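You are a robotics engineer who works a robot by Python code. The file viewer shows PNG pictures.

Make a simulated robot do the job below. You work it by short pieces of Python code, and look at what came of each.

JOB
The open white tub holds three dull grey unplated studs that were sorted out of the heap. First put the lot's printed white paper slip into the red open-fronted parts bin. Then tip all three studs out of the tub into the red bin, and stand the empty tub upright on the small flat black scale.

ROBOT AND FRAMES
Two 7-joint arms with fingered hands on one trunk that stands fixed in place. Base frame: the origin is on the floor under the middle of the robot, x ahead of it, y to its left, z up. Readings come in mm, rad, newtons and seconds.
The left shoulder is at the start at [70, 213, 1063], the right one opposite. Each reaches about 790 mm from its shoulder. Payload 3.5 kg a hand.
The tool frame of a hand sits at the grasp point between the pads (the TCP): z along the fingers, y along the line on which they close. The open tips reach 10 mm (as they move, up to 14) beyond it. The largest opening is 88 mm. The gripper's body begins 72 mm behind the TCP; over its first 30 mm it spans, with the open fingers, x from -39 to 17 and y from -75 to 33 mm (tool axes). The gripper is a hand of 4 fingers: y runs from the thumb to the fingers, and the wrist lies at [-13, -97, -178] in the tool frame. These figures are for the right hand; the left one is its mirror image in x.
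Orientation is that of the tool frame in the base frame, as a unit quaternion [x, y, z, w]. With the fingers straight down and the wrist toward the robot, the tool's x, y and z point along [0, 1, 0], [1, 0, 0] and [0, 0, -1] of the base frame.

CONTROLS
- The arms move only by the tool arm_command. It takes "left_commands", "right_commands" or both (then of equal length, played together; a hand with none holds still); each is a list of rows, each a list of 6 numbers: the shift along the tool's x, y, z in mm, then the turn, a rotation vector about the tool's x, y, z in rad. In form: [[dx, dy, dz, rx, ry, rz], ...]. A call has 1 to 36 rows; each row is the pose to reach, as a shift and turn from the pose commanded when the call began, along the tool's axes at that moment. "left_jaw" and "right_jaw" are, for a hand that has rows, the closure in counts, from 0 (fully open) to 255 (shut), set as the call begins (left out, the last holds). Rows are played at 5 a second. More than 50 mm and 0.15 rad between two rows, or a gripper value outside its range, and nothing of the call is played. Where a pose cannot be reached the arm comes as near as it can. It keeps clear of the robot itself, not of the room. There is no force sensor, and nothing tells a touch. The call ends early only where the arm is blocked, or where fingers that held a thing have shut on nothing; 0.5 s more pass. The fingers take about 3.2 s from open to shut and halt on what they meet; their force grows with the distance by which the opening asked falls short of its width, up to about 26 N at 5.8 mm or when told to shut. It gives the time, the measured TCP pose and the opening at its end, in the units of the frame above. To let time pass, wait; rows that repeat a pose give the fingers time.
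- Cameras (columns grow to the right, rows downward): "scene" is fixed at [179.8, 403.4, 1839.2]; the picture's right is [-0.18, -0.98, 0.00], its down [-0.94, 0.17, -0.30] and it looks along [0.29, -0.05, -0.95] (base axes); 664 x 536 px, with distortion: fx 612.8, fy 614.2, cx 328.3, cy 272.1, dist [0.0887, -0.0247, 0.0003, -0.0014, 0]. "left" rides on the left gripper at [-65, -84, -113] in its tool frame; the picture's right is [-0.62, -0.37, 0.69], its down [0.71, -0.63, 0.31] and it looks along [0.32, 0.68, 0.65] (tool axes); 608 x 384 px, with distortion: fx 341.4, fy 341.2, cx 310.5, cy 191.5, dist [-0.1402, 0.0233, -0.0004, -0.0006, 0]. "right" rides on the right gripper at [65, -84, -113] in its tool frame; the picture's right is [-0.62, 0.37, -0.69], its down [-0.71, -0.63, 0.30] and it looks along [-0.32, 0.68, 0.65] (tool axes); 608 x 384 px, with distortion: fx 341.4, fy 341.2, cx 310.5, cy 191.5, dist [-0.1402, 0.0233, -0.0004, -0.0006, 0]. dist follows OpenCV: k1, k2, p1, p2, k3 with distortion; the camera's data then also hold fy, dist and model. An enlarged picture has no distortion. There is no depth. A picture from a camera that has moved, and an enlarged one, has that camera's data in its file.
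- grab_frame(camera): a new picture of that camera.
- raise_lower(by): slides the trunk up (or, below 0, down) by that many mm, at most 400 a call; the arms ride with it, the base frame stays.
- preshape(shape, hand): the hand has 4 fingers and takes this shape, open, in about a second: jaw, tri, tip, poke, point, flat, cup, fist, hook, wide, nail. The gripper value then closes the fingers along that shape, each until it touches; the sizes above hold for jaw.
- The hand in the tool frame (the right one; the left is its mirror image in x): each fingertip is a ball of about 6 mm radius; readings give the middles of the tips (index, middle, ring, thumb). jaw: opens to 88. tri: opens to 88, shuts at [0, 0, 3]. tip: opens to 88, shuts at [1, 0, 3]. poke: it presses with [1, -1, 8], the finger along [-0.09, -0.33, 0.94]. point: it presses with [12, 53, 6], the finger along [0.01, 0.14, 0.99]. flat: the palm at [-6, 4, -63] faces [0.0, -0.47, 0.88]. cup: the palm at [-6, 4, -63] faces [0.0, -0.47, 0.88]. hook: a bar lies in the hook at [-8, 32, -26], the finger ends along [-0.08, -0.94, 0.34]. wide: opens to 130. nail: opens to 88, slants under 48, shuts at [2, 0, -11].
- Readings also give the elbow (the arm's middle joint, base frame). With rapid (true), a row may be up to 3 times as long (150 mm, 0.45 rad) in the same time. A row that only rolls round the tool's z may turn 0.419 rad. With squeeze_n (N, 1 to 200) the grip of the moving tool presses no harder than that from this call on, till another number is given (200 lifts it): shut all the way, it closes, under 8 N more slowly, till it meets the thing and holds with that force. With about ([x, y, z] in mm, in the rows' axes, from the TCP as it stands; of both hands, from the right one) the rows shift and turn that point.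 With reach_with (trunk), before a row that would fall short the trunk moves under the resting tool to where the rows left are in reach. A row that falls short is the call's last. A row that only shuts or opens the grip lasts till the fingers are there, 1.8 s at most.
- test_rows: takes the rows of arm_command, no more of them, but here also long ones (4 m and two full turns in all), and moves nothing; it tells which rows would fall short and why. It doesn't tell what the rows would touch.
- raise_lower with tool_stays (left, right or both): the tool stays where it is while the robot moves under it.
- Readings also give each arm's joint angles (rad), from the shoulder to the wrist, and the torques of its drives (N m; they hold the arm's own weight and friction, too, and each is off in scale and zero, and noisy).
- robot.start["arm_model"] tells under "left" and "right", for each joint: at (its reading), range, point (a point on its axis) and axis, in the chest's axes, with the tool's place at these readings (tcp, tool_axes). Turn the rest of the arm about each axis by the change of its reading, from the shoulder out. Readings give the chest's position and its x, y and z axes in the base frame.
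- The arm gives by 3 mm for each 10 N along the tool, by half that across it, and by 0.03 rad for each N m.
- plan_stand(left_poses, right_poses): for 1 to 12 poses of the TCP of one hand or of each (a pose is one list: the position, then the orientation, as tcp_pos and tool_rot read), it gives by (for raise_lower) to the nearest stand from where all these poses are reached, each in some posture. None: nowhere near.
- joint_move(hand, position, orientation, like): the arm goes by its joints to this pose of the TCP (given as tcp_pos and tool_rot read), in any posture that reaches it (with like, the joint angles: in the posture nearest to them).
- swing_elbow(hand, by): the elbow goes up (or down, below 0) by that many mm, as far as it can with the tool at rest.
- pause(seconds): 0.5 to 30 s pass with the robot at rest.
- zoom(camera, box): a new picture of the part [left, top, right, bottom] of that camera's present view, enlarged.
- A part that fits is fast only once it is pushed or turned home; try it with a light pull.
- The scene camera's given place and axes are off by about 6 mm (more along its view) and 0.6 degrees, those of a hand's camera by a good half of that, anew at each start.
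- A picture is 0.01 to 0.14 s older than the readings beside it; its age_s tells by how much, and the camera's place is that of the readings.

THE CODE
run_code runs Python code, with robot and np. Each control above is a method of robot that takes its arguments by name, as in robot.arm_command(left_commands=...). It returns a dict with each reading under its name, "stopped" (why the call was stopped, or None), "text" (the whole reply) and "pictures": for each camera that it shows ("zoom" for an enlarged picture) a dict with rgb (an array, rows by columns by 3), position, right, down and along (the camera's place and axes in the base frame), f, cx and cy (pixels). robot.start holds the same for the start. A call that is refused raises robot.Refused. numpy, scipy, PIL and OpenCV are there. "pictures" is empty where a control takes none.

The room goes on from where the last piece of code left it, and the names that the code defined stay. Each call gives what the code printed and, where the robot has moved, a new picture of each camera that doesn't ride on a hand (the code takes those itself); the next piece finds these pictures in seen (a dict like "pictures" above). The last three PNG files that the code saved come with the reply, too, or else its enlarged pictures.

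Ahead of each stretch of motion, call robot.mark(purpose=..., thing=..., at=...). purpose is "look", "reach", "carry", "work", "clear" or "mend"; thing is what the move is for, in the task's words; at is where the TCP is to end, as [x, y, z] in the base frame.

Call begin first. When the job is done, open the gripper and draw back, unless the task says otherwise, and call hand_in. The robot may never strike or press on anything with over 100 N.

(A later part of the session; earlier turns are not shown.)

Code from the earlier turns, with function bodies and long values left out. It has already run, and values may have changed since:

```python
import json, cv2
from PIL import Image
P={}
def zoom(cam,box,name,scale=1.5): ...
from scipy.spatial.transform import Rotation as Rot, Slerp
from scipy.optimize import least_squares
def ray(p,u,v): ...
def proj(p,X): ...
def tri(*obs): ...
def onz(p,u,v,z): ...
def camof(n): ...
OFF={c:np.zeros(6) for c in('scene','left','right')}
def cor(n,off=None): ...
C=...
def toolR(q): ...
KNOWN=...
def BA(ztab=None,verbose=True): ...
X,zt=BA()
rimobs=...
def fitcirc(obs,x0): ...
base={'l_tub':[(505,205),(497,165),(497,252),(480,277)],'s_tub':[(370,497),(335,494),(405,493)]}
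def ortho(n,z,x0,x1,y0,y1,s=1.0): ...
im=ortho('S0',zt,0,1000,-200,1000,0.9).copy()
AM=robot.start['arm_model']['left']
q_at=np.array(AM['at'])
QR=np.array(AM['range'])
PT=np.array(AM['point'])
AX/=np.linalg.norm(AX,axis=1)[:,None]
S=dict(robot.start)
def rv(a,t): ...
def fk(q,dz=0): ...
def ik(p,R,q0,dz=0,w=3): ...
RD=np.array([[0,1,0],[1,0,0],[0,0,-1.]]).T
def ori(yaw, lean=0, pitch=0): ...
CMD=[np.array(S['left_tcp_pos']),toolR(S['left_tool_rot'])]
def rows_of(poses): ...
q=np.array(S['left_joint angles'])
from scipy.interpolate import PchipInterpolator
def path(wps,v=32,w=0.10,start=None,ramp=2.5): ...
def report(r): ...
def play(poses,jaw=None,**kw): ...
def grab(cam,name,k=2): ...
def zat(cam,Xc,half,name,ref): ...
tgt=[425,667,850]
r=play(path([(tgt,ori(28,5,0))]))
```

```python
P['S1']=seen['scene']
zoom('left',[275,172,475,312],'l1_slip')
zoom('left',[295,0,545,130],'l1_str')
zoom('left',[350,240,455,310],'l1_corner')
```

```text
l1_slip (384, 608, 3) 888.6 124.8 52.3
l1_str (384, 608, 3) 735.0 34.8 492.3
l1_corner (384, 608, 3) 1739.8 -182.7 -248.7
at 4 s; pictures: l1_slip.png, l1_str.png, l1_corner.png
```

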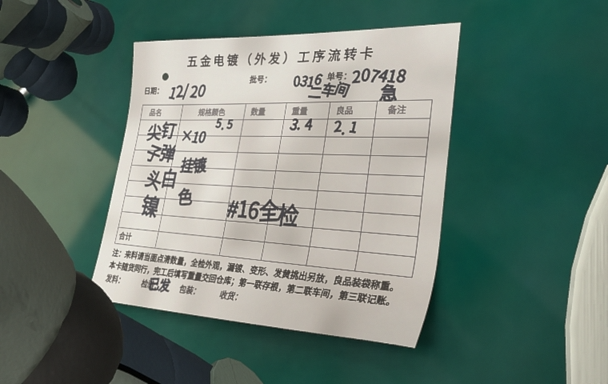

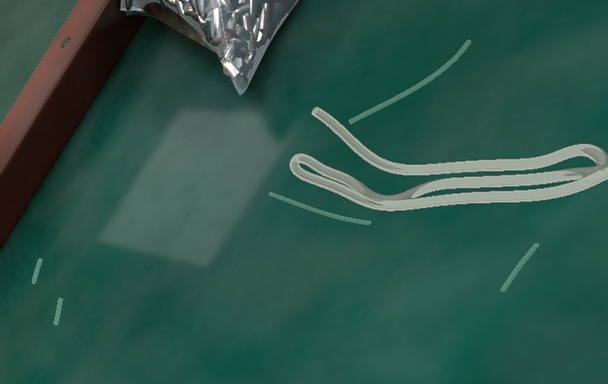

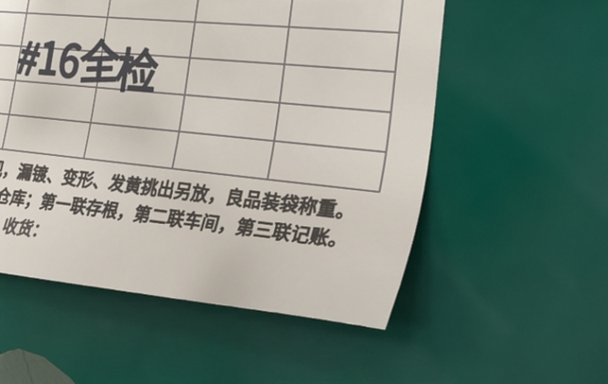

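```python
import re
def grp(n):
    m=re.match(r'[lL](\d*)',n)
    return None if not m else 'l'+(m.group(1) or '0')
def cor(n,off=None):
    off=off or OFF
    p=dict(P[n]); o=off[camof(n)]+off.get(grp(n),0)
    R=np.stack([p['right'],p['down'],p['along']],1); U,_,Vt=np.linalg.svd(R);R=U@Vt
    p['position']=p['position']+R@o[:3]; R2=R@Rot.from_rotvec(o[3:]).as_matrix()
    p['right'],p['down'],p['along']=R2.T; return p
def BA(ztab=None,verbose=True):
    names=[k for k in C if len(C[k])>1]
    for k in names:
        for o in C[k]:
            if grp(o[0]): OFF.setdefault(grp(o[0]),np.zeros(6))
    cams=list(OFF);N=6*len(cams)
    x0=np.concatenate([np.concatenate([OFF[c] for c in cams]),[745,760]]+[tri(*[(cor(o[0]),o[1],o[2]) for o in C[k]])[0] for k in names])
    def f(x,det=False):
        off={c:x[6*i:6*i+6] for i,c in enumerate(cams)};zt,zs=x[N:N+2];X=x[N+2:].reshape(-1,3)
        cp={};r=[];D={}
        def g(n):
            if n not in cp: cp[n]=cor(n,off)
            return cp[n]
        for c in cams:
            k=1 if c=='scene' else .6 if c in('left','right') else .15
            r+=list(off[c][:3]/(np.array([4,4,6])*k))+list(off[c][3:]/(np.radians(.5)*k))
        for k,Xi in zip(names,X):
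            D[k]=[]
            for n,u,v in C[k]:
                p=g(n);e=(proj(p,Xi)[0]-[u,v]);s=np.hypot(0.7,p['f']*(0.0001 if camof(n)=='scene' else 0.0004));r+=list(e/s);D[k].append(e)
            if k.startswith('t_'): r.append((Xi[2]-zt)/.3)
            if k.startswith('lcd'): r.append((Xi[2]-zs)/.3)
        for n,u,v,Xk,s in KNOWN:
            p=g(n);d=(Xk-p['position'])@p['along'];e=(proj(p,Xk)[0]-[u,v])*d/p['f'];r+=list(e/s);D[n+str(u)]=[e]
        if ztab: r.append((zt-ztab)/.5)
        if det: return off,zt,zs,dict(zip(names,X)),D
        return np.array(r)
    sol=least_squares(f,x0,x_scale='jac',loss='soft_l1',f_scale=2.5)
    off,zt,zs,X,D=f(sol.x,True);OFF.update(off)
    sd=np.sqrt(np.diag(np.linalg.inv(sol.jac.T@sol.jac)))
    print('cost',sol.cost,'ztab',zt,sd[N],'zscale',zs)
    for c in cams: print(c,off[c][:3],np.round(np.degrees(off[c][3:]),2).tolist())
    if verbose:
        for k in D: print(k,X.get(k),np.array(D[k]).ravel())
    return X,zt
for k,uv in dict(bagtip=(240.5,95),t_a=(470,41),t_b=(350,123),t_c=(269.5,193.5),t_d=(371,223),t_e=(538,244),t_f=(502,291),t_g=(40,259),t_h=(34.5,283),t_i=(60,298.5),strend=(314.5,109.5)).items(): C[k].append(('l1_str',*uv))
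C['slip_TR'].append(('l1_slip',461.5,22.5))
C['slip_TL']=[('s_slip',174,119.5),('l1_slip',134.5,42)]
C['slip_BR']=[('s_slip',469,425),('l1_corner',385.5,329.5)]
C['slip_dot']=[('s_slip',212.7,163.5),('l1_slip',165.3,76.7)]
C['grid_BR']=[('s_slip',467,373),('l1_corner',380.5,191.5)]
C['grid_TR']=[('s_slip',495.5,226.5),('l1_slip',432.5,100)]
C['grid_TL']=[('s_slip',181.5,190.5),('l1_slip',142.5,104.5)]
C['grid_BL']=[('s_slip',150,337),('l1_slip',115,243)]
X,zt=BA()
```

```text
cost 20.539108045120553 ztab 743.869078420896 2.94428431626717 zscale 761.2018703573773
scene [ 0.9  1.7 -5.2] [-0.33, -0.88, -0.33]
left [ 1.9 -2.9 -3. ] [-0.07, 0.26, 0.02]
right [-0.2  0.7  0.1] [-0.03, 0.21, -0.06]
l0 [ 0.1  0.1 -0.3] [-0.04, 0.05, -0.02]
l1 [-0.  -0.3  0.1] [0.03, -0.04, 0.02]
lcd_TL [546.  202.1 761.2] [-0.1  0.5 -0.2  0.1  0.7 -0.1]
lcd_TR [588.5 159.6 761.2] [ 0.1 -0.6  0.1  0.4 -0.5  0.3]
lcd_BR [571.4 142.6 761.2] [ 0.5 -0.4  0.2  0.3 -0.6 -0.4]
lcd_BL [528.9 185.1 761.2] [-0.4  0.3  0.2 -0.7  0.1 -0.2]
bin_backR [615.4 396.9 871.6] [ 0.4 -0.5 -0.2  0.7 -0.3  0.1]
bin_frontR [456.  233.7 865.7] [ 0.3  0.9 -1.1 -0.3  0.2  0.3]
bin_backL [512.2 499.  871.2] [-0.1  0.1  0.  -0.2]
bin_floor_backR [607.3 397.4 754.4] [ 0.2 -0.1 -0.2  0.4]
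stud1 [401.8 541.7 752.2] [ 0. -0.  0.  0.]
stud2 [388.2 547.8 752. ] [ 0.  -0.2  0.1  0.3]
stud3 [374.7 554.  750.5] [ 0.  -0.5  0.3  0.7]
slip_TR [505.2 635.2 742.9] [ 0.1  0.2  0.2 -0.3 -0.2 -0. ]
slip_BL [450.4 771.2 745.7] [ 0.  -0.2  0.1  0.3]
t_corner [ 743.7 -104.3  743.9] [-0.2  0.   0.4  0.4]
bagtip [678.6 625.7 761. ] [ 0.  -0.2 -0.1  0.5  0.1 -0. ]
t_a [653.2 547.  743.9] [ 0.4 -0.1  0.2 -0.1 -0.3  0.2]
t_b [647.8 591.9 743.8] [ 0.2  0.4 -0.1 -0.3 -0.3 -0.2]
t_c [634.4 627.7 743.9] [-0.1 -0.1  0.1  0.1  0.1  0.1]
t_d [593.6 595.8 743.8] [ 0.   0.3 -0.6 -0.1  0.1 -0.1]
t_e [553.7 554.7 744. ] [-0.2 -0.4  0.5 -0.3 -0.   0.3]
t_f [542.5 567.6 743.9] [-1.   0.1  0.1 -0.4  0.4  0. ]
t_g [679.  749.6 743.8] [ 0.1 -0.  -0.1  0.1 -0.  -0.1]
t_h [664.6 754.2 743.8] [-0.   0.1  1.4 -0.3 -0.9 -0.2]
t_i [642.9 737.3 743.8] [ 0.3  0.1 -1.  -0.1  0.1  0.2]
strend [664.6 602.2 745. ] [-0.4  0.2 -0.5 -0.4  0.5  0.1]
blue [775.9  36.9 752.6] [-0.5  0.5  0.6  0.1]
slip_TL [536.6 746.2 749.5] [ 0.  -0.1 -0.   0.1]
slip_BR [419.  659.2 754.2] [ 0.  0. -0. -0.]
slip_dot [520.9 736.  745.4] [-0.1  0.1  0.1 -0.1]
grid_BR [437.8 660.4 745.2] [ 0.   0.2 -0.  -0.1]
grid_TR [485.1 647.4 742.5] [-0.  0.  0. -0.]
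grid_TL [513.8 746.9 744.6] [-0.  0.  0. -0.]
grid_BL [467.  760.5 743.8] [-0.   0.2  0.  -0.2]
s_rh351 None [ 3.5 -0.2]
at 4 s; pictures: none, as the robot has not moved
```

```python
robot.mark(purpose='reach',thing='printed white paper slip',at=[428,664,754])
r=robot.preshape(shape='tip',hand='left');report(r)
def tipsbase(): return np.array(S['left_tcp_pos'])+np.array(S['left_fingertips'])@toolR(S['left_tool_rot']).T
def overlay(name,pts,rad=6,k=2,nom=False):
    p=P[name] if nom else cor(name);im=cv2.resize(P[name]['rgb'],None,fx=k,fy=k,interpolation=cv2.INTER_CUBIC)
    for Xi in pts:
        u,v=proj(p,Xi)[0];d=(Xi-p['position'])@p['along']
        c=(int((u+.5)*k),int((v+.5)*k));cv2.circle(im,c,max(1,int(rad*p['f']/d*k)),(255,255,0),1);cv2.circle(im,c,2,(255,0,0),-1)
    Image.fromarray(im).save(name+'.png')
grab('left','L2')
T=tipsbase()
zat('left',T[0],60,'l2_idx','L2');overlay('l2_idx',T)
zat('left',T[3],60,'l2_th','L2');overlay('l2_th',T)
```

```text
t 5.2 stopped None tcp [426.7, 665.3, 851.2] cmd [425. 667. 850.] rot err deg [ 0.  -0.1  0.3] open 86.1
 q [2.285, 0.735, -0.998, 1.222, -0.784, -0.168, -0.051] tau [8.66, -6.43, -2.57, -6.0, -0.19, 0.26, 0.01] elbow [229.5, 430.3, 1182.6] chest [2.8, 2.8, 1062.4]
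 tips [[0.5, 47.6, 2.0], [7.5, -2.1, -36.4], [21.4, -6.4, -43.7], [0.5, -49.5, 1.0]] 
 tips base [[468.7, 687.7, 849.2], [419.9, 673.8, 886.8], [409.3, 684.6, 892.8], [382.7, 642.7, 850.2]]
l2_idx (384, 608, 3) 1706.3 433.2 189.4
l2_th (384, 608, 3) 1496.6 29.0 -520.0
at 5 s; pictures: scene, L2.png, l2_idx.png, l2_th.png
```

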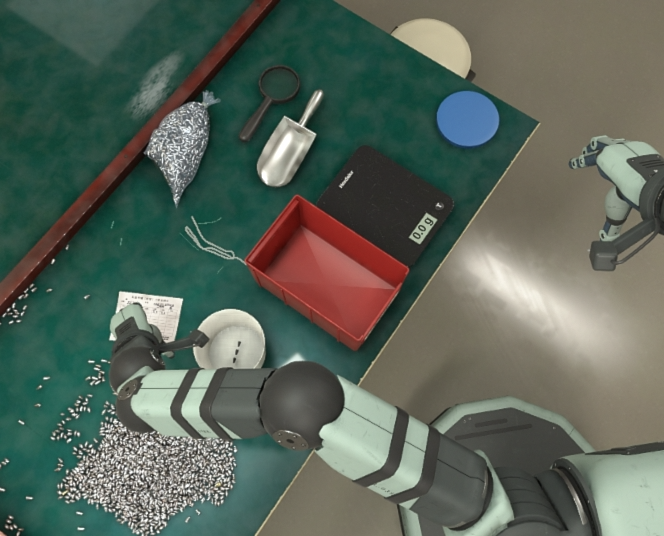

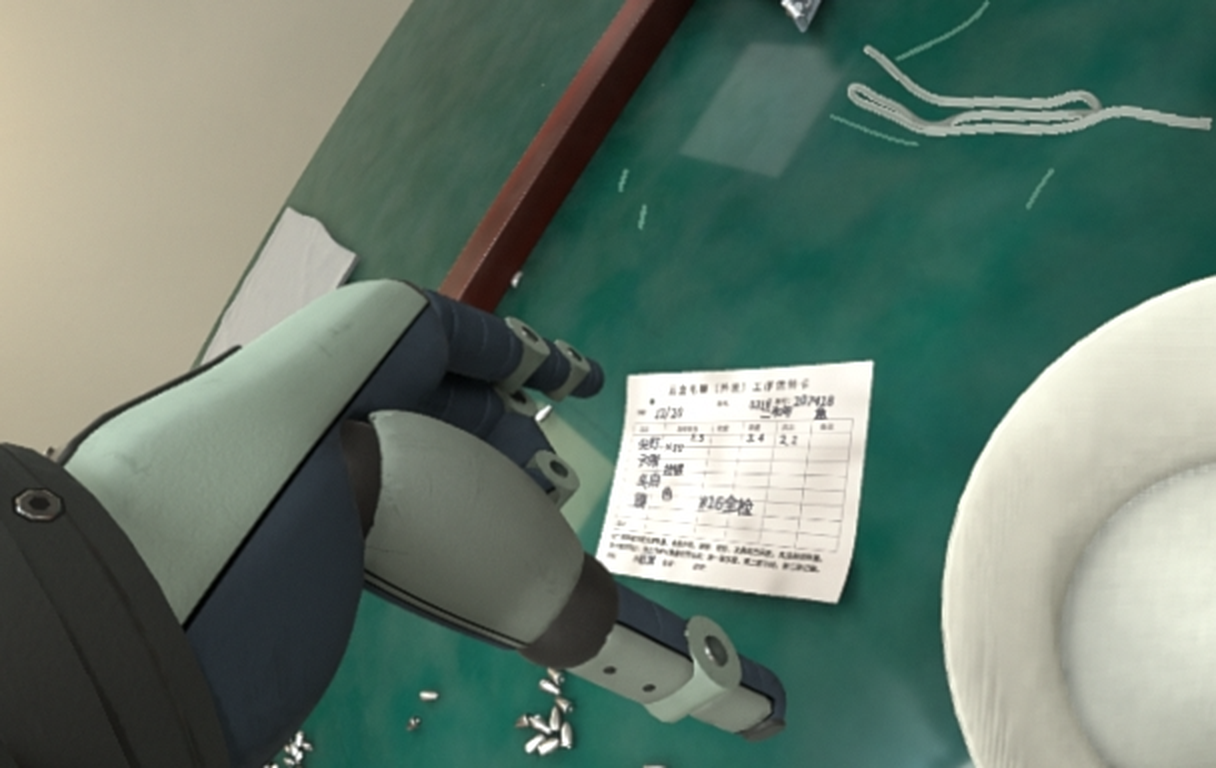

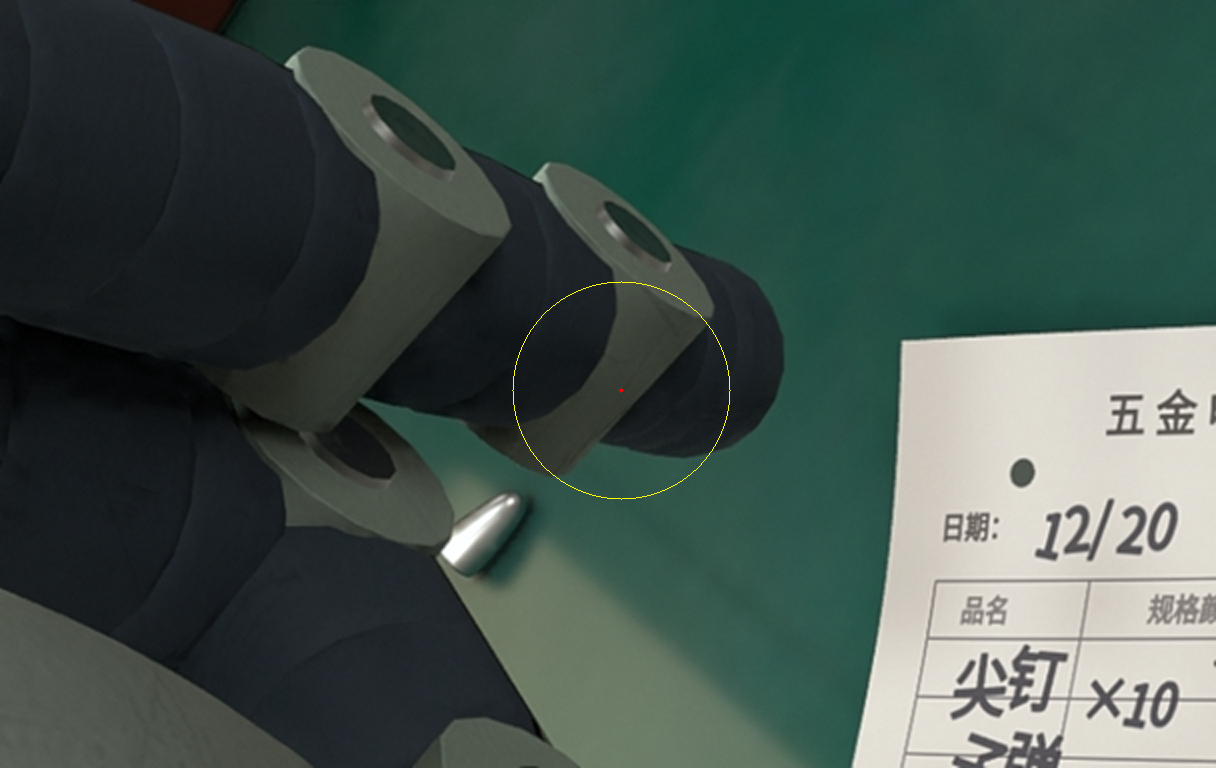

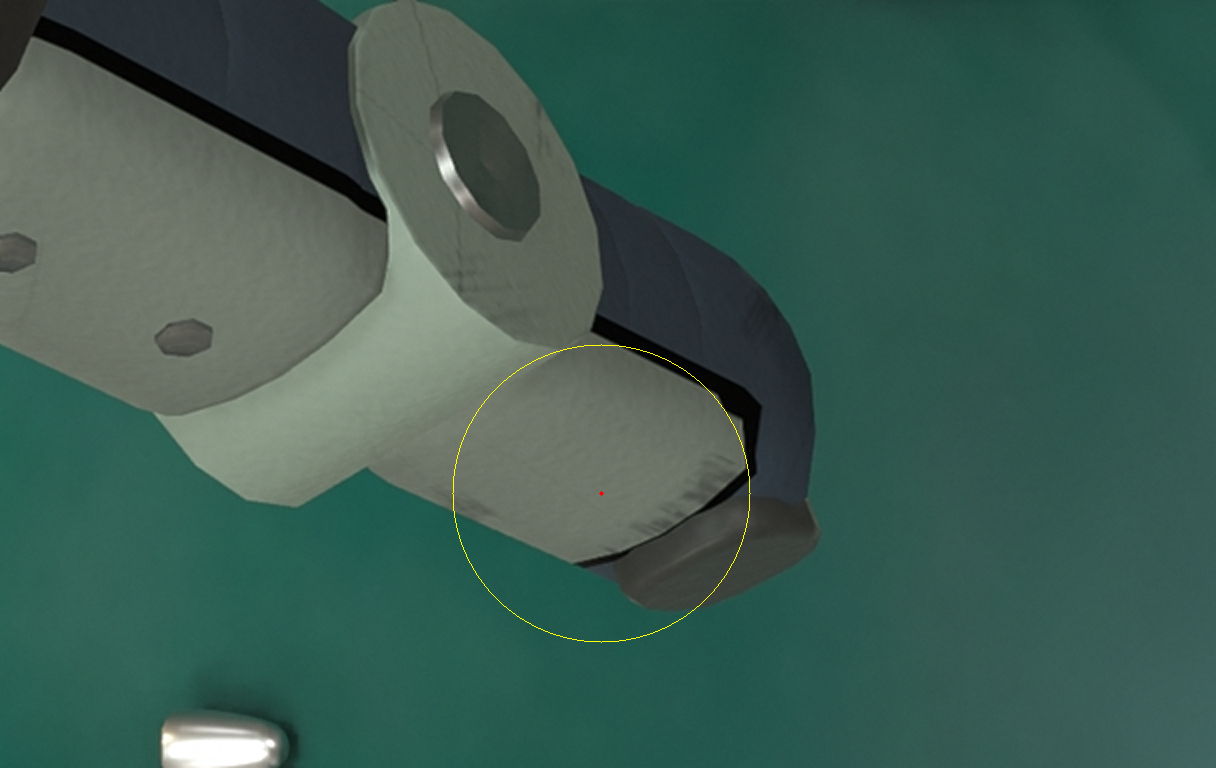

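```python
KNOWN+= [('l2_idx',338,175.5,T[0],0.6),('l2_th',319.5,207,T[3],0.7)]
X,zt=BA()
```

```text
cost 22.776079406859708 ztab 746.7803794055843 1.9520071551065017 zscale 764.595703012512
scene [ 0.1  2.4 -7.3] [-0.37, -0.9, -0.43]
left [-0.5 -1.2 -5.4] [-0.14, 0.24, -0.07]
right [-0.4  0.3 -2.6] [0.06, 0.16, -0.08]
l0 [ 0.4 -0.  -0.2] [-0.03, 0.08, -0.02]
l1 [-0.2 -0.3  0.2] [0.04, -0.05, 0.02]
lcd_TL [543.8 204.2 764.6] [-0.1  0.5 -0.2  0.   0.6 -0.1]
lcd_TR [586.2 161.9 764.6] [ 0.2 -0.6  0.1  0.4 -0.5  0.3]
lcd_BR [569.2 144.8 764.6] [ 0.5 -0.4  0.2  0.4 -0.5 -0.4]
lcd_BL [526.8 187.1 764.5] [-0.4  0.3  0.2 -0.7  0.  -0.1]
bin_backR [613.  398.8 874.3] [ 0.4 -0.6 -0.1  0.6 -0.4  0.1]
bin_frontR [454.1 235.5 868.5] [ 0.3  0.9 -1.  -0.3  0.2  0.3]
bin_backL [509.5 500.5 874.3] [-0.2  0.2  0.  -0.4]
bin_floor_backR [604.6 399.3 757.6] [ 0.2 -0.1 -0.2  0.4]
stud1 [399.2 542.9 755.5] [-0.  0. -0. -0.]
stud2 [385.6 548.9 755.3] [ 0.  -0.2  0.1  0.3]
stud3 [372.1 555.2 753.8] [ 0.  -0.5  0.3  0.7]
slip_TR [502.3 636.5 745.8] [ 0.1  0.2  0.2 -0.3 -0.2 -0.1]
slip_BL [447.4 772.3 748.5] [ 0.  -0.2  0.1  0.3]
t_corner [ 741.8 -101.5  746.8] [-0.2  0.   0.5  0.4]
bagtip [675.5 627.3 763.9] [ 0.  -0.2 -0.1  0.5  0.1 -0. ]
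t_a [650.3 548.7 746.9] [ 0.3 -0.2  0.2 -0.1 -0.2  0.3]
t_b [644.8 593.6 746.7] [ 0.2  0.4 -0.1 -0.3 -0.3 -0.2]
t_c [631.4 629.3 746.8] [-0.1 -0.2  0.2  0.1  0.1  0.1]
t_d [590.7 597.4 746.7] [ 0.   0.3 -0.6 -0.1  0.1 -0.1]
t_e [551.  556.2 746.9] [-0.2 -0.4  0.6 -0.3 -0.   0.3]
t_f [539.7 569.1 746.8] [-1.1  0.1  0.2 -0.4  0.4  0. ]
t_g [675.6 751.  746.8] [ 0.1 -0.  -0.2  0.2 -0.  -0.1]
t_h [661.2 755.7 746.7] [-0.   0.1  1.3 -0.3 -1.  -0.2]
t_i [639.7 738.7 746.7] [ 0.4  0.1 -1.1 -0.1  0.1  0.2]
strend [661.6 603.8 747.9] [-0.4  0.2 -0.5 -0.4  0.5  0.1]
blue [773.6  39.6 755.5] [-0.5  0.5  0.7  0.1]
slip_TL [533.6 747.4 752.3] [ 0.1 -0.1 -0.1  0.1]
slip_BR [416.2 660.4 756.9] [ 0.   0.1 -0.  -0. ]
slip_dot [517.9 737.3 748.2] [-0.1  0.1  0.1 -0.1]
grid_BR [435.1 661.6 747.9] [ 0.   0.2 -0.  -0.1]
grid_TR [482.3 648.7 745.3] [-0.  0.  0. -0.]
grid_TL [510.8 748.1 747.4] [ 0. -0. -0.  0.]
grid_BL [464.  761.7 746.5] [-0.   0.2  0.  -0.2]
s_rh351 None [ 4.1 -0.6]
l2_idx338 None [-0.5  0.2]
l2_th319.5 None [0.3 0.1]
at 5 s; pictures: none, as the robot has not moved
```

```python
ydir=np.array([np.cos(np.radians(30)),np.sin(np.radians(30)),0])
G=X['slip_BR']+14*ydir;G[2]=772
Gc=G-np.array([1.5,-1.7,0])
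r=play(path([(Gc,ori(30,5,0))],v=14),jaw=130)
grab('left','L3');T=tipsbase()
zat('left',(T[0]+T[3])/2-[0,0,10],100,'l3_a','L3');overlay('l3_a',T[[0,3]])
```

```text
t 7.2 stopped None tcp [427.3, 666.6, 772.0] cmd [426.9 669.1 772. ] rot err deg [-0.1  0.2  0.3] open 44.1
 q [2.072, 0.819, -0.812, 1.171, -0.696, -0.051, -0.063] tau [8.86, -4.8, -2.51, -5.37, -0.14, 0.29, 0.04] elbow [244.4, 443.1, 1135.2] chest [2.9, 2.9, 1062.4]
 tips [[-0.2, 27.7, 3.7], [8.2, -2.6, -38.7], [20.6, -6.4, -45.7], [0.4, -28.9, 2.4]] 
 tips base [[451.6, 679.9, 768.4], [419.3, 675.2, 809.9], [409.6, 684.5, 815.8], [402.1, 652.5, 769.5]]
l3_a (384, 608, 3) 992.9 215.4 -16.2
at 7 s; pictures: scene, L3.png, l3_a.png
```

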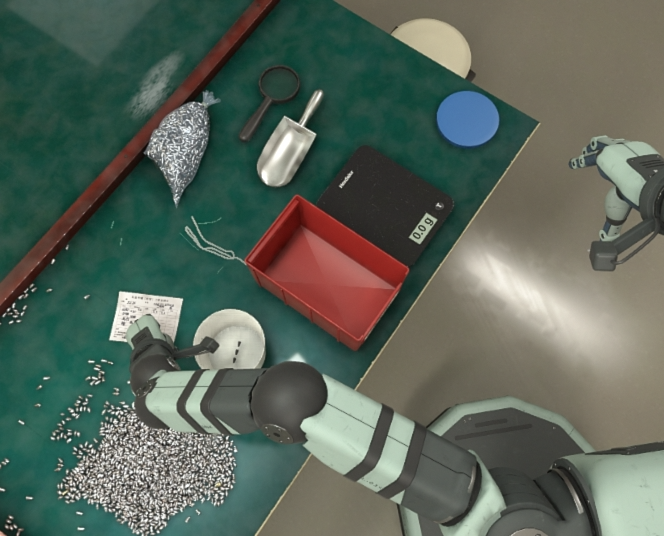

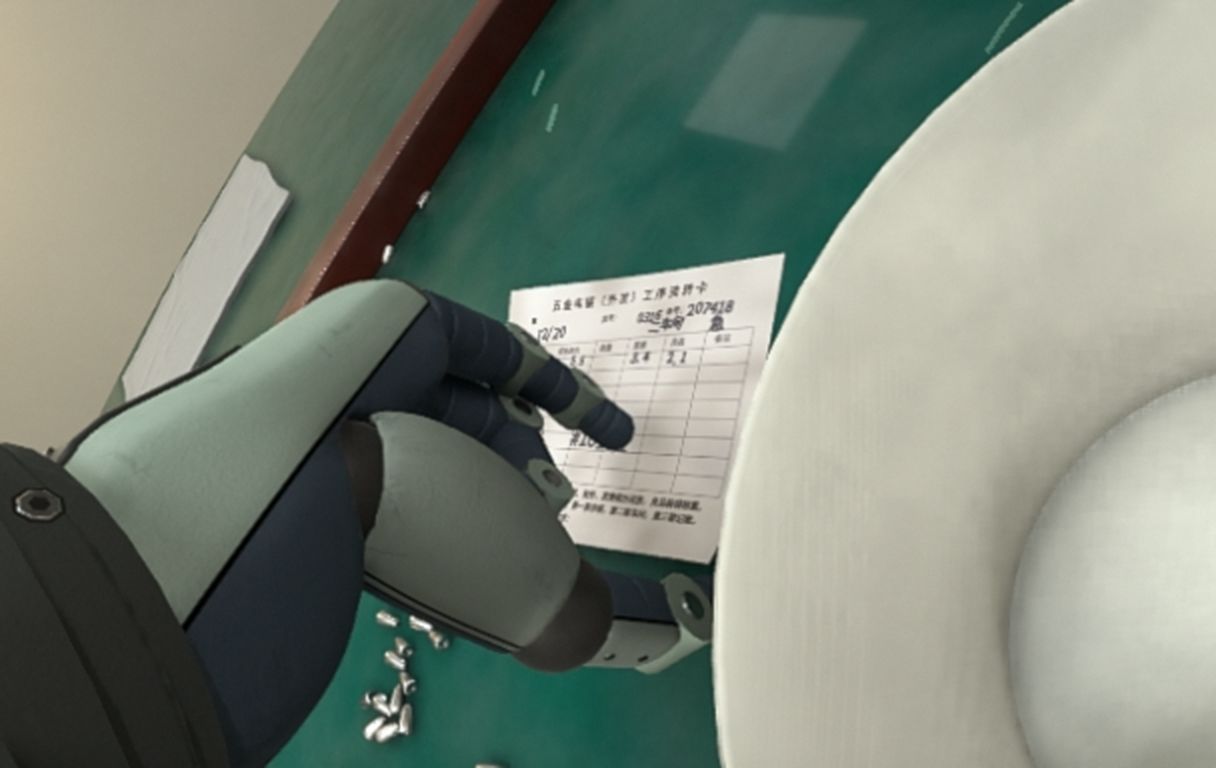

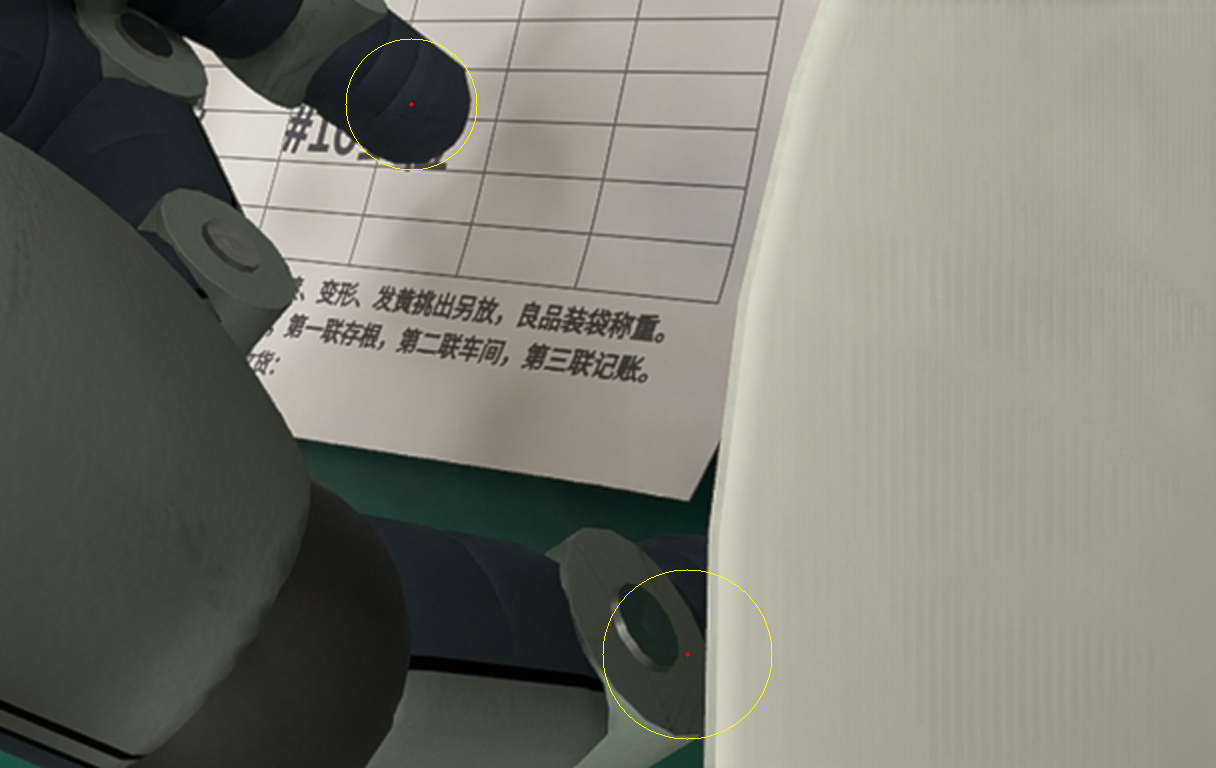

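```python
zoom('left',[240,110,420,225],'l3_b')
Image.fromarray(P['l3_b']['rgb']).resize((1216,768),Image.LANCZOS).save('l3_b.png')
zoom('scene',[110,295,270,385],'s3')
```

```text
l3_b (384, 608, 3) 1115.6 237.6 272.5
s3 (536, 664, 3) 2581.4 908.4 -15.7
at 7 s; pictures: l3_b.png, s3.png
```

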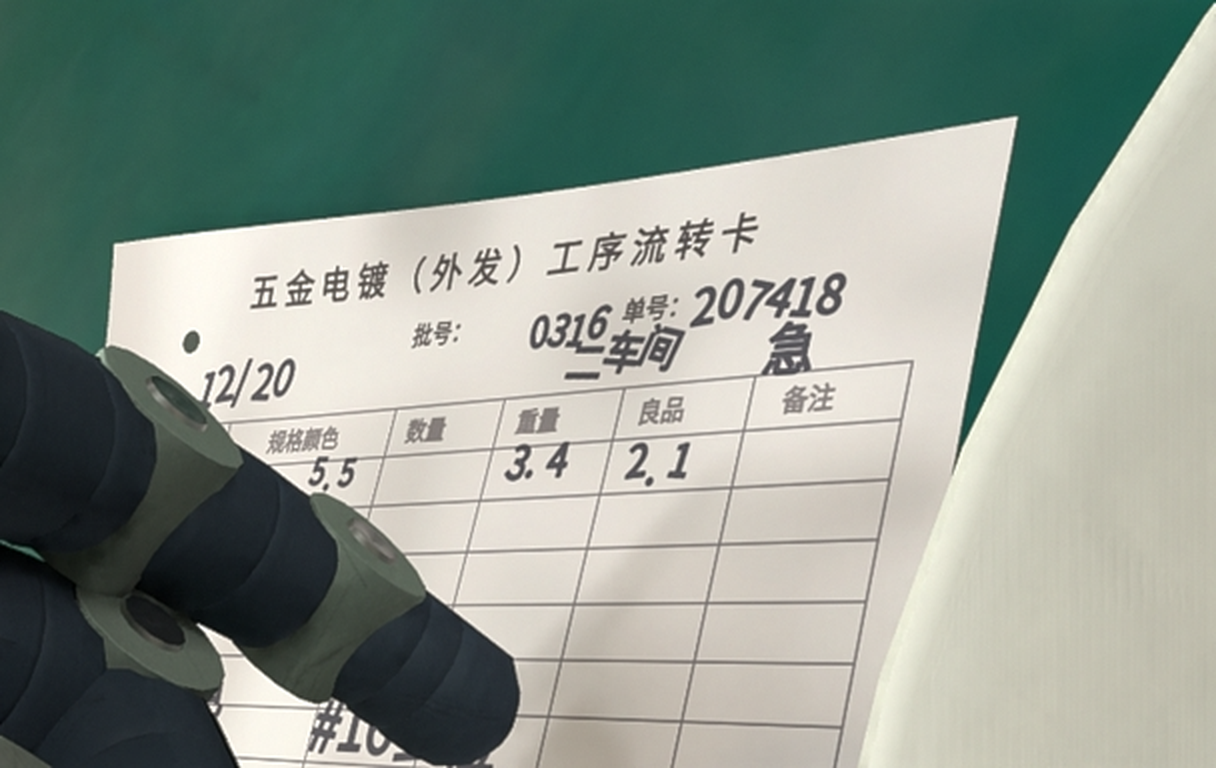

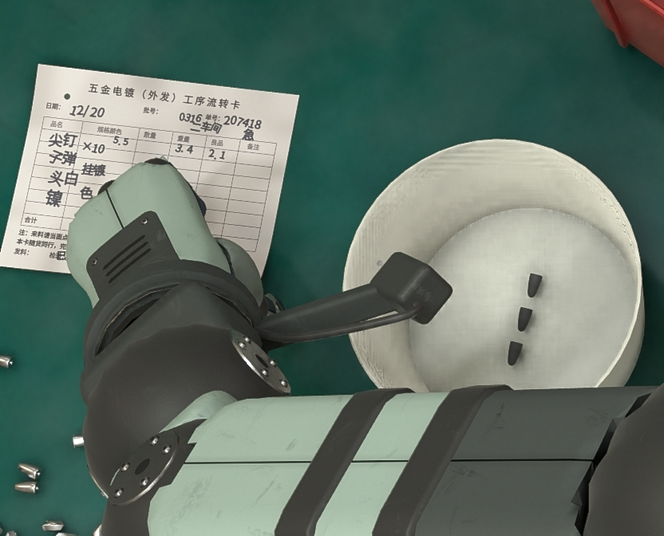

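```python
h=lambda u,v:(u/2-.25,v/2-.25)
C['slip_BR'].append(('l3_a',*h(689,501)));C['grid_BR'].append(('l3_a',*h(718,303)))
C['slip_TR'].append(('l3_b',*h(1018,116)));C['slip_TL'].append(('l3_b',*h(114,244)));C['slip_dot'].append(('l3_b',*h(191.5,342)));C['grid_TR'].append(('l3_b',*h(912.5,361)))
C['t_g'].append(('L3',*h(542,70)));C['t_i'].append(('L3',*h(555,104)));C['t_f'].append(('L3',*h(987,53)))
KNOWN.append(('l3_a',*h(407,105),T[0],0.6))
X,zt=BA()
print(proj(cor('s3'),P['L3']['position']),proj(cor('s3'),cor('L3')['position']),proj(cor('s_rh'),P['R0']['position']))
rimobs['s3']=[(495,139),(343,280),(642,280),(620,360),(600,180),(390,182),(360,365)]
rimobs['L3']=[h(714,620),h(730,470),h(800,290),h(900,150),h(1040,20)]
rimobs['L1']=[h(944,610),h(975,470),h(1070,355),h(1200,280)]
print(fitcirc(rimobs,[400,550,840,58]))
```

```text
cost 24.877446301116706 ztab 747.2769416735415 1.5399821387169232 zscale 765.0964982658527
scene [-0.2  2.1 -6.8] [-0.4, -0.88, -0.42]
left [-0.5 -1.3 -5.5] [-0.16, 0.27, -0.06]
right [-0.4  0.3 -2.7] [0.05, 0.15, -0.08]
l0 [ 0.3 -0.  -0.3] [-0.02, 0.08, -0.01]
l1 [-0.  -0.3 -0.2] [0.05, -0.07, 0.01]
l3 [ 0.  -0.   0.3] [-0.02, 0.03, 0.0]
lcd_TL [543.3 204.2 765.1] [-0.1  0.5 -0.2  0.   0.6 -0.1]
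lcd_TR [585.7 161.9 765.1] [ 0.2 -0.6  0.2  0.4 -0.5  0.3]
lcd_BR [568.7 144.9 765.1] [ 0.5 -0.4  0.2  0.4 -0.5 -0.4]
lcd_BL [526.3 187.2 765. ] [-0.4  0.3  0.2 -0.7  0.  -0.1]
bin_backR [612.6 398.6 874.6] [ 0.4 -0.6 -0.1  0.6 -0.4  0.1]
bin_frontR [453.8 235.5 868.9] [ 0.3  0.9 -1.  -0.3  0.2  0.2]
bin_backL [509.3 500.3 874.5] [-0.2  0.2  0.  -0.3]
bin_floor_backR [604.1 399.1 758.1] [ 0.2 -0.1 -0.2  0.4]
stud1 [399.  542.6 755.9] [-0.  0. -0. -0.]
stud2 [385.4 548.7 755.7] [ 0.  -0.2  0.1  0.3]
stud3 [371.9 554.9 754.2] [ 0.  -0.5  0.3  0.7]
slip_TR [501.9 636.1 746.5] [ 0.2  0.2  0.2 -0.3 -0.4 -0.   0.1 -0. ]
slip_BL [447.2 771.8 749.1] [ 0.  -0.2  0.1  0.3]
t_corner [ 741.1 -101.2  747.3] [-0.2  0.   0.6  0.5]
bagtip [675.  626.9 764.3] [-0.  -0.2 -0.1  0.5  0.2 -0.1]
t_a [649.7 548.4 747.4] [ 0.3 -0.2  0.2 -0.1 -0.2  0.2]
t_b [644.2 593.2 747.2] [ 0.1  0.4 -0.1 -0.3 -0.3 -0.2]
t_c [630.9 628.9 747.3] [-0.1 -0.1  0.2  0.1  0.1  0.1]
t_d [590.2 597.  747.2] [ 0.   0.3 -0.6 -0.1  0.1 -0.1]
t_e [550.6 555.9 747.4] [-0.2 -0.4  0.6 -0.3 -0.   0.4]
t_f [539.3 568.8 747.2] [-1.1  0.1  0.2 -0.4  0.3  0.2  0.1 -0.5]
t_g [675.  750.5 747.3] [ 0.1  0.  -0.2  0.2 -0.1 -0.2  0.2  0.2]
t_h [660.7 755.1 747.2] [-0.   0.1  1.3 -0.3 -1.  -0.3]
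t_i [639.2 738.1 747.3] [ 0.4  0.  -1.1 -0.1  0.   0.1  0.1  0.5]
strend [661.1 603.4 748.3] [-0.5  0.2 -0.5 -0.4  0.5  0.1]
blue [772.8  39.8 756.1] [-0.5  0.5  0.7  0.1]
slip_TL [533.2 746.9 752.8] [ 0.1 -0.  -0.3  0.1  0.1 -0.1]
slip_BR [416.4 660.7 755.1] [-0.5  0.3  0.5 -0.1 -0.2 -0.1]
slip_dot [517.7 736.8 748.4] [-0.  -0.1  0.2 -0.1 -0.1  0.1]
grid_BR [434.9 661.3 747.9] [ 0.1  0.1 -0.1  0.1  0.1 -0.1]
grid_TR [481.8 648.  746.5] [ 0.3 -0.  -0.2 -0.3 -0.1  0.3]
grid_TL [510.5 747.7 747.7] [ 0.  -0.1 -0.   0.1]
grid_BL [463.8 761.3 746.7] [-0.   0.2  0.  -0.2]
s_rh351 None [ 4.3 -0.8]
l2_idx338 None [-0.6  0.2]
l2_th319.5 None [0.2 0.1]
l3_a203.25 None [ 0.1 -0. ]
[[397. 280.]] [[403.  279.7]] [[441.4 428.8]]
(array([385.1, 549.1, 838.3,  58.9]), array([-0.3, -0.3, -0.2,  0.1, -0.8, -0.3, -0.7, -0.8, -0.2, -0.2,  0.2,  0.1, -0.2,  0.8, -0. , -0. , -0.4, -0.2,  0.2,  0.4, -0.2, -0. ,  0.4,
        0.9, -0.1,  0.4,  0.4,  0.1,  0.4,  0.1, -0.3, -0.2,  0.6,  0.7, -0.3,  0.1]))
at 7 s; pictures: none, as the robot has not moved
```

```python
p=CMD[0].copy();p[2]=754.5
r=play(path([(p,CMD[1])],v=7))
grab('left','L4');T=tipsbase()
zat('left',(T[0]+T[3])/2,100,'l4_a','L4');overlay('l4_a',T[[0,3]])
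```

```text
t 8.4 stopped None tcp [427.2, 666.6, 761.3] cmd [426.9 669.1 754.5] rot err deg [-0.2  0.2  0.5] open 43.9
 q [2.023, 0.836, -0.771, 1.148, -0.688, -0.035, -0.068] tau [6.12, -3.22, -1.24, -3.03, 0.02, -0.15, -0.02] elbow [243.6, 443.2, 1121.9] chest [0.1, 1.5, 1063.0]
 tips [[-0.1, 27.1, 2.9], [8.2, -2.6, -38.7], [20.6, -6.4, -45.7], [0.4, -28.9, 2.4]] 
 tips base [[451.0, 679.7, 758.5], [419.2, 675.1, 799.2], [409.5, 684.5, 805.1], [402.0, 652.5, 758.7]]
l4_a (384, 608, 3) 995.9 274.2 4.2
at 8 s; pictures: scene, L4.png, l4_a.png
```

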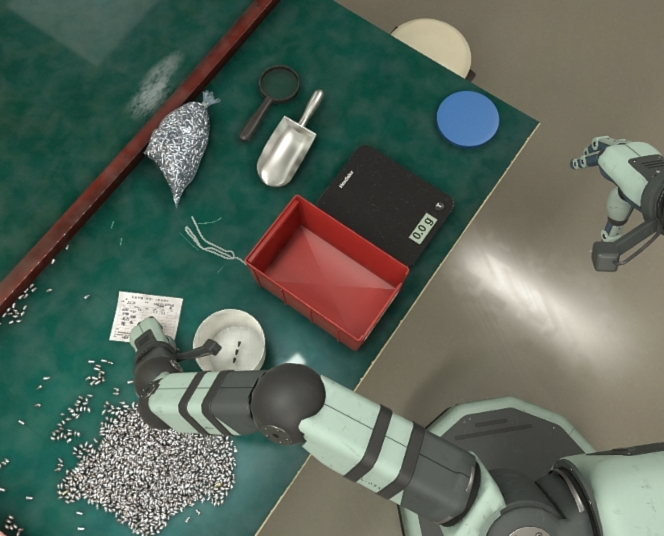

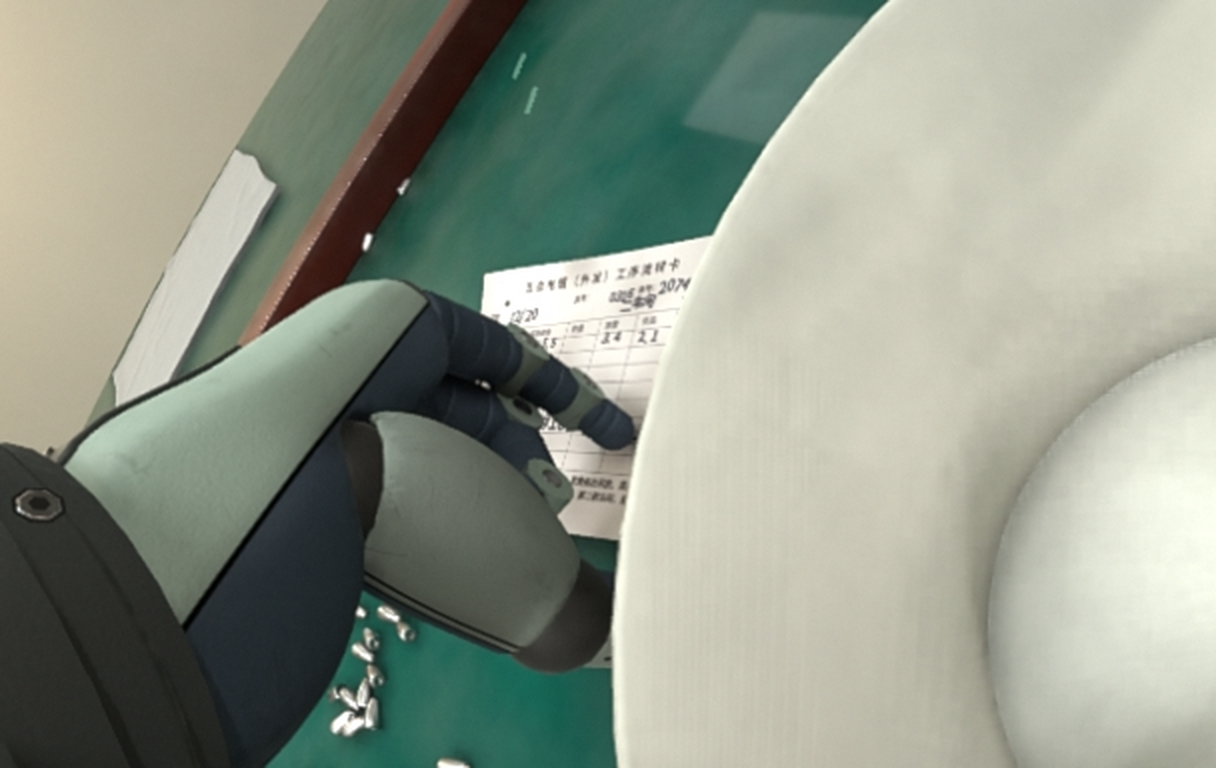

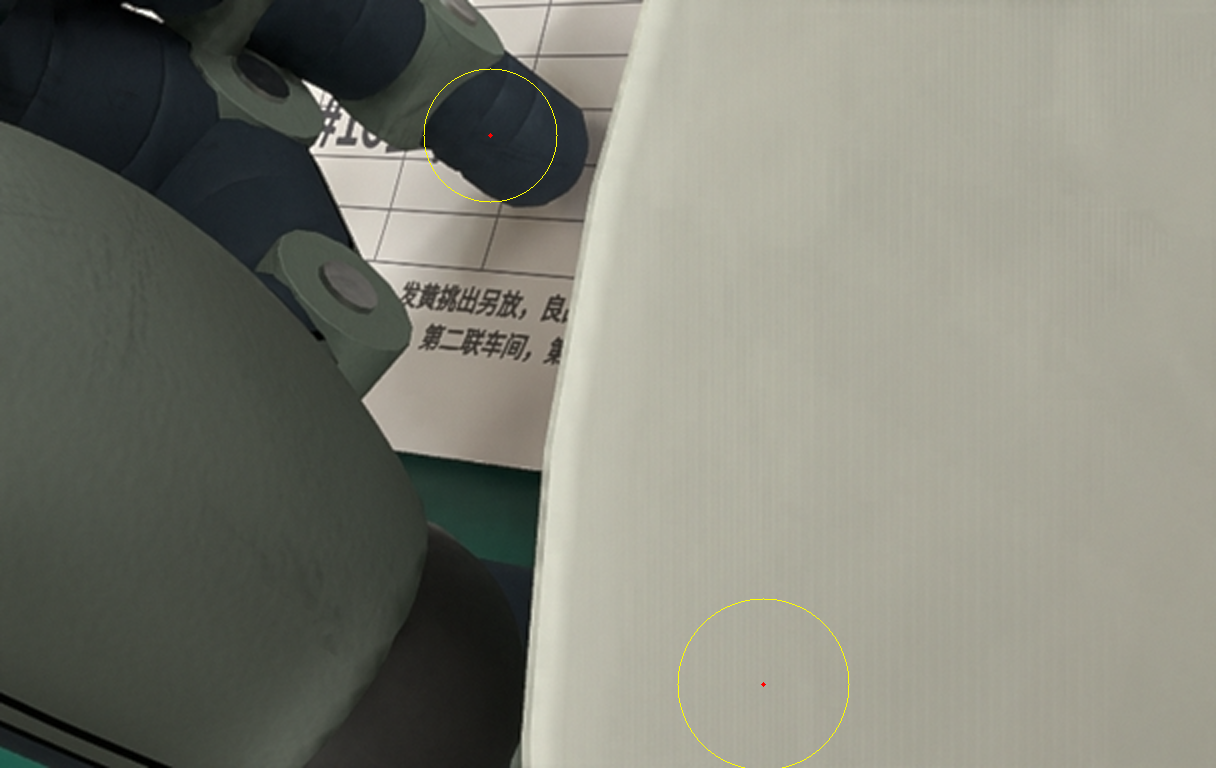

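```python
print(P['L3']['position'],P['L4']['position'],P['l4_a']['position'])
g=robot.grab_frame(camera='left');print({k:v for k,v in g.items() if k!='pictures'});print(g['pictures']['left']['position'],g['pictures']['left']['along']*100,P['L3']['along']*100)
P['L5']=g['pictures']['left']
def axes(q):
    R=np.array(S['chest axes']).T.copy();t=np.array(S['chest position']);o=[]
    for i in range(7):
        o.append((R@PT[i]+t,R@AX[i]));Ri=rv(AX[i],q[i]-q_at[i]);t=t+R@(PT[i]-Ri@PT[i]);R=R@Ri
    return o
ax=axes(np.array(S['left_joint angles']))
for n,pt in dict(idx=T[0],thumb=T[3],rim=np.array([370,606,838.])).items():
    print(n,[round(float(-a@np.cross(pt-o,[0,0,7]))/1000,2) for o,a in ax])
zoom('left',[230,110,390,290],'l5_b')
Image.fromarray(P['l5_b']['rgb']).resize((1216,768),Image.LANCZOS).save('l5_b.png')
zoom('scene',[110,295,270,385],'s4')
```

```text
[382.  576.7 888.8] [380.9 574.9 874.7] [380.9 574.9 874.7]
{'stopped': None, 'text': 'taken', 'taken': ''}
[380.9 574.9 874.7] [ 46.4  57.3 -67.5] [ 46.2  57.1 -67.8]
idx [-2.68, 1.43, -0.02, 1.99, 0.32, -0.88, -0.06]
thumb [-2.34, 1.35, 0.12, 1.68, 0.27, -0.49, -0.08]
rim [-2.11, 1.2, 0.09, 1.31, 0.36, -0.13, -0.21]
l5_b (384, 608, 3) 714.5 304.9 173.3
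s4 (536, 664, 3) 2581.4 908.4 -15.7
at 8 s; pictures: l5_b.png, s4.png
```

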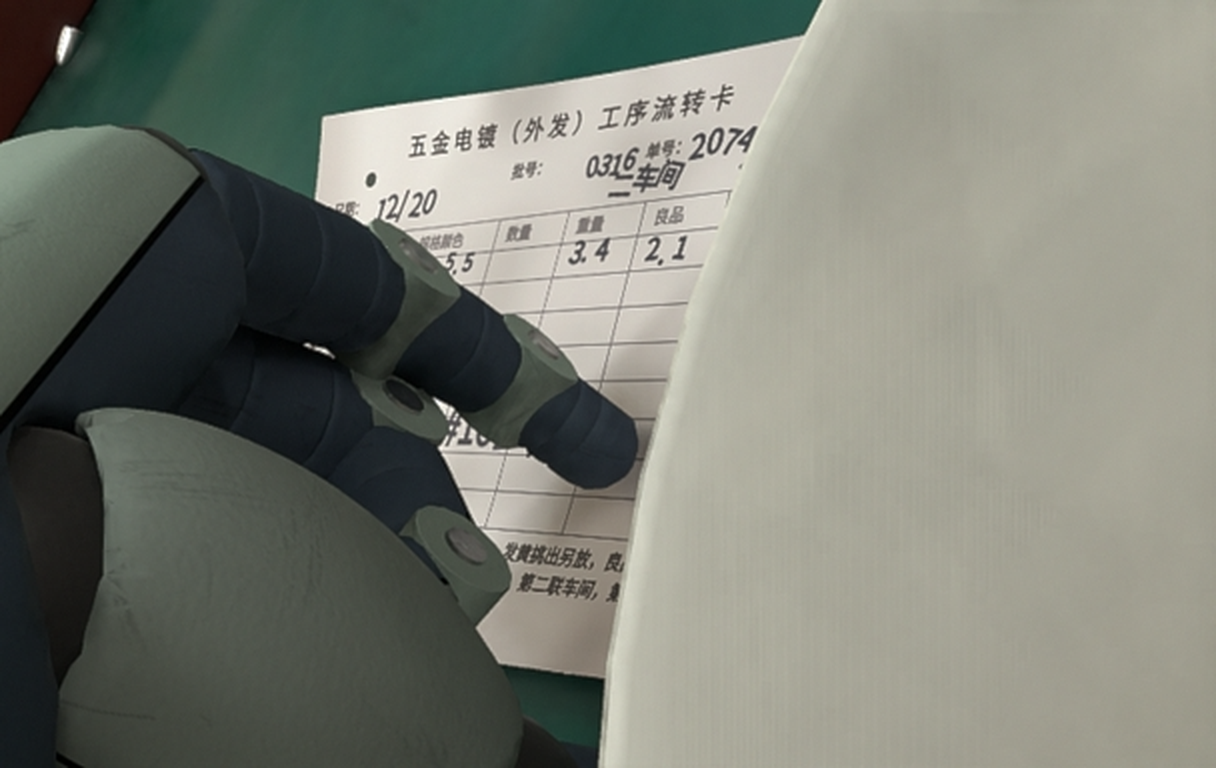

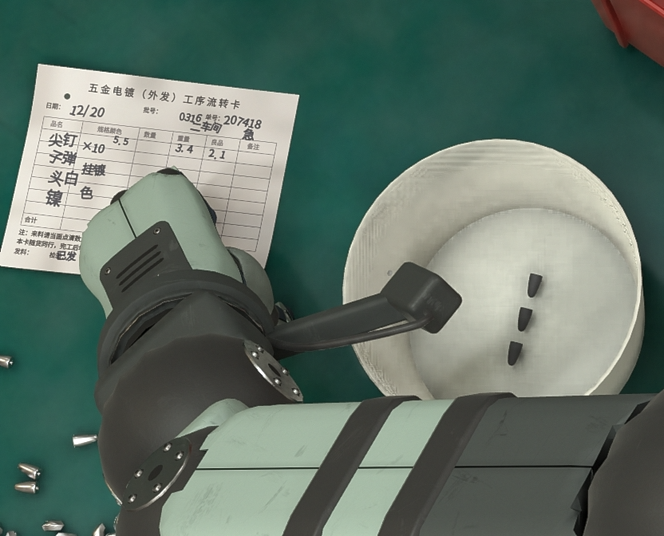

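```python
r=robot.pause(seconds=0.5);report(r)
```

```text
t 8.9 stopped None tcp [427.7, 666.3, 761.2] cmd [426.9 669.1 754.5] rot err deg [-0.1  0.2  0.5] open 43.5
 q [2.023, 0.838, -0.77, 1.147, -0.686, -0.037, -0.066] tau [6.13, -3.4, -2.03, -3.34, 0.22, -0.05, -0.08] elbow [243.6, 443.2, 1121.9] chest [0.1, 1.2, 1062.8]
 tips [[-0.1, 27.1, 2.9], [8.2, -2.6, -38.7], [20.6, -6.4, -45.7], [0.4, -28.9, 2.4]] 
 tips base [[451.5, 679.4, 758.4], [419.7, 674.9, 799.1], [410.0, 684.3, 805.0], [402.5, 652.2, 758.7]]
at 9 s; pictures: scene
```

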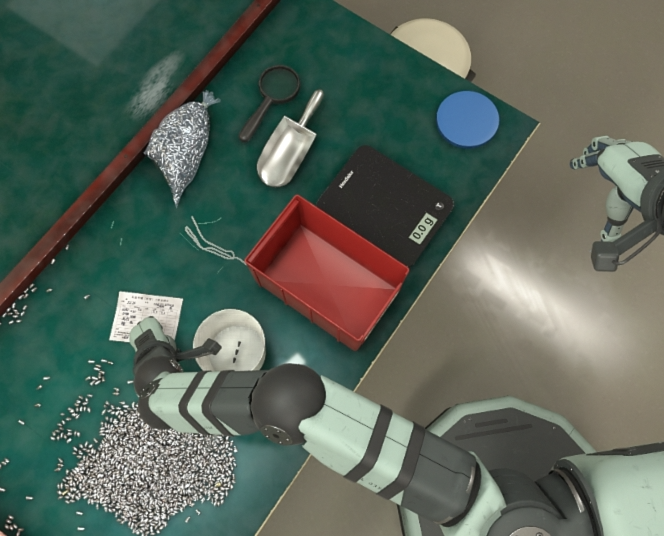

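```python
print(S['chest axes'])
def ortho2(n,z,x0,x1,y0,y1,s):
    return ortho(n,z,x0,x1,y0,y1,s)
# match the paper between the hover view and the present one
g1=cv2.cvtColor(ortho('l1_slip',746.6,410,540,630,780,6),cv2.COLOR_RGB2GRAY).astype(np.float32)
def pnp(names):
    obs=[]
    for n in names:
        g2=cv2.cvtColor(ortho(n,746.6,410,540,630,780,6),cv2.COLOR_RGB2GRAY).astype(np.float32)
        for i in range(90,700,30):
            for j in range(90,820,30):
                t=g1[i-30:i+30,j-30:j+30]
                if t.std()<8 or t.mean()<130: continue
                m=cv2.matchTemplate(g2[i-66:i+66,j-66:j+66],t,cv2.TM_CCOEFF_NORMED);_,mx,_,(a,b)=cv2.minMaxLoc(m)
                if mx>.85:
                    Xw=np.array([540-i/6,780-j/6,746.6]);X2=Xw-[(b-36)/6,(a-36)/6,0];obs.append((Xw,X2))
    c=cor(names[0])['position'];A=np.array([o[0] for o in obs]);B=np.array([o[1] for o in obs])
    def f(x):
        d=Rot.from_rotvec(x[3:]).apply(B-c);o=c+x[:3];Y=o+d*((746.6-o[2])/d[:,2:]);return np.concatenate([(Y-A)[:,:2].ravel()/.15,x[3:]/.003])
    s=least_squares(f,np.zeros(6),loss='cauchy',x_scale=[1,1,1,.01,.01,.01]);print(names,len(obs),c,s.x[:3],np.degrees(s.x[3:]),np.median(abs(s.fun)),np.median(A-B,0))
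pnp(['l3_a','l3_b']);pnp(['l4_a','l5_b'])
```

```text
[[1.0, 0.0, -0.0012], [0.0, 1.0, -0.0011], [0.0012, 0.0011, 1.0]]
['l3_a', 'l3_b'] 195 [380.8 573.7 893. ] [-0.3  1.   0.8] [-0.4 -0.1  0. ] 0.7340184557983775 [0.2 0.2 0. ]
['l4_a', 'l5_b'] 114 [379.5 571.8 879.2] [0.5 1.7 4.1] [-0.7  0.8 -0. ] 0.7412208994484597 [-0.5  0.8  0. ]
at 9 s; pictures: none, as the robot has not moved
```

```python
zoom('scene',[560,128,620,178],'s_rf');Image.fromarray(P['s_rf']['rgb']).resize((996,804),Image.LANCZOS).save('s_rf.png')
zoom('right',[205,295,305,384],'r_th');Image.fromarray(P['r_th']['rgb']).resize((1216,768),Image.LANCZOS).save('r_th.png')
zoom('scene',[125,305,200,365],'s_lf');Image.fromarray(P['s_lf']['rgb']).resize((996,804),Image.LANCZOS).save('s_lf.png')
```

```text
s_rf (536, 664, 3) 6642.3 -2459.7 1536.0
r_th (384, 608, 3) 1309.2 529.6 -402.7
s_lf (536, 664, 3) 5511.5 1809.3 -292.0
at 9 s; pictures: s_rf.png, r_th.png, s_lf.png
```

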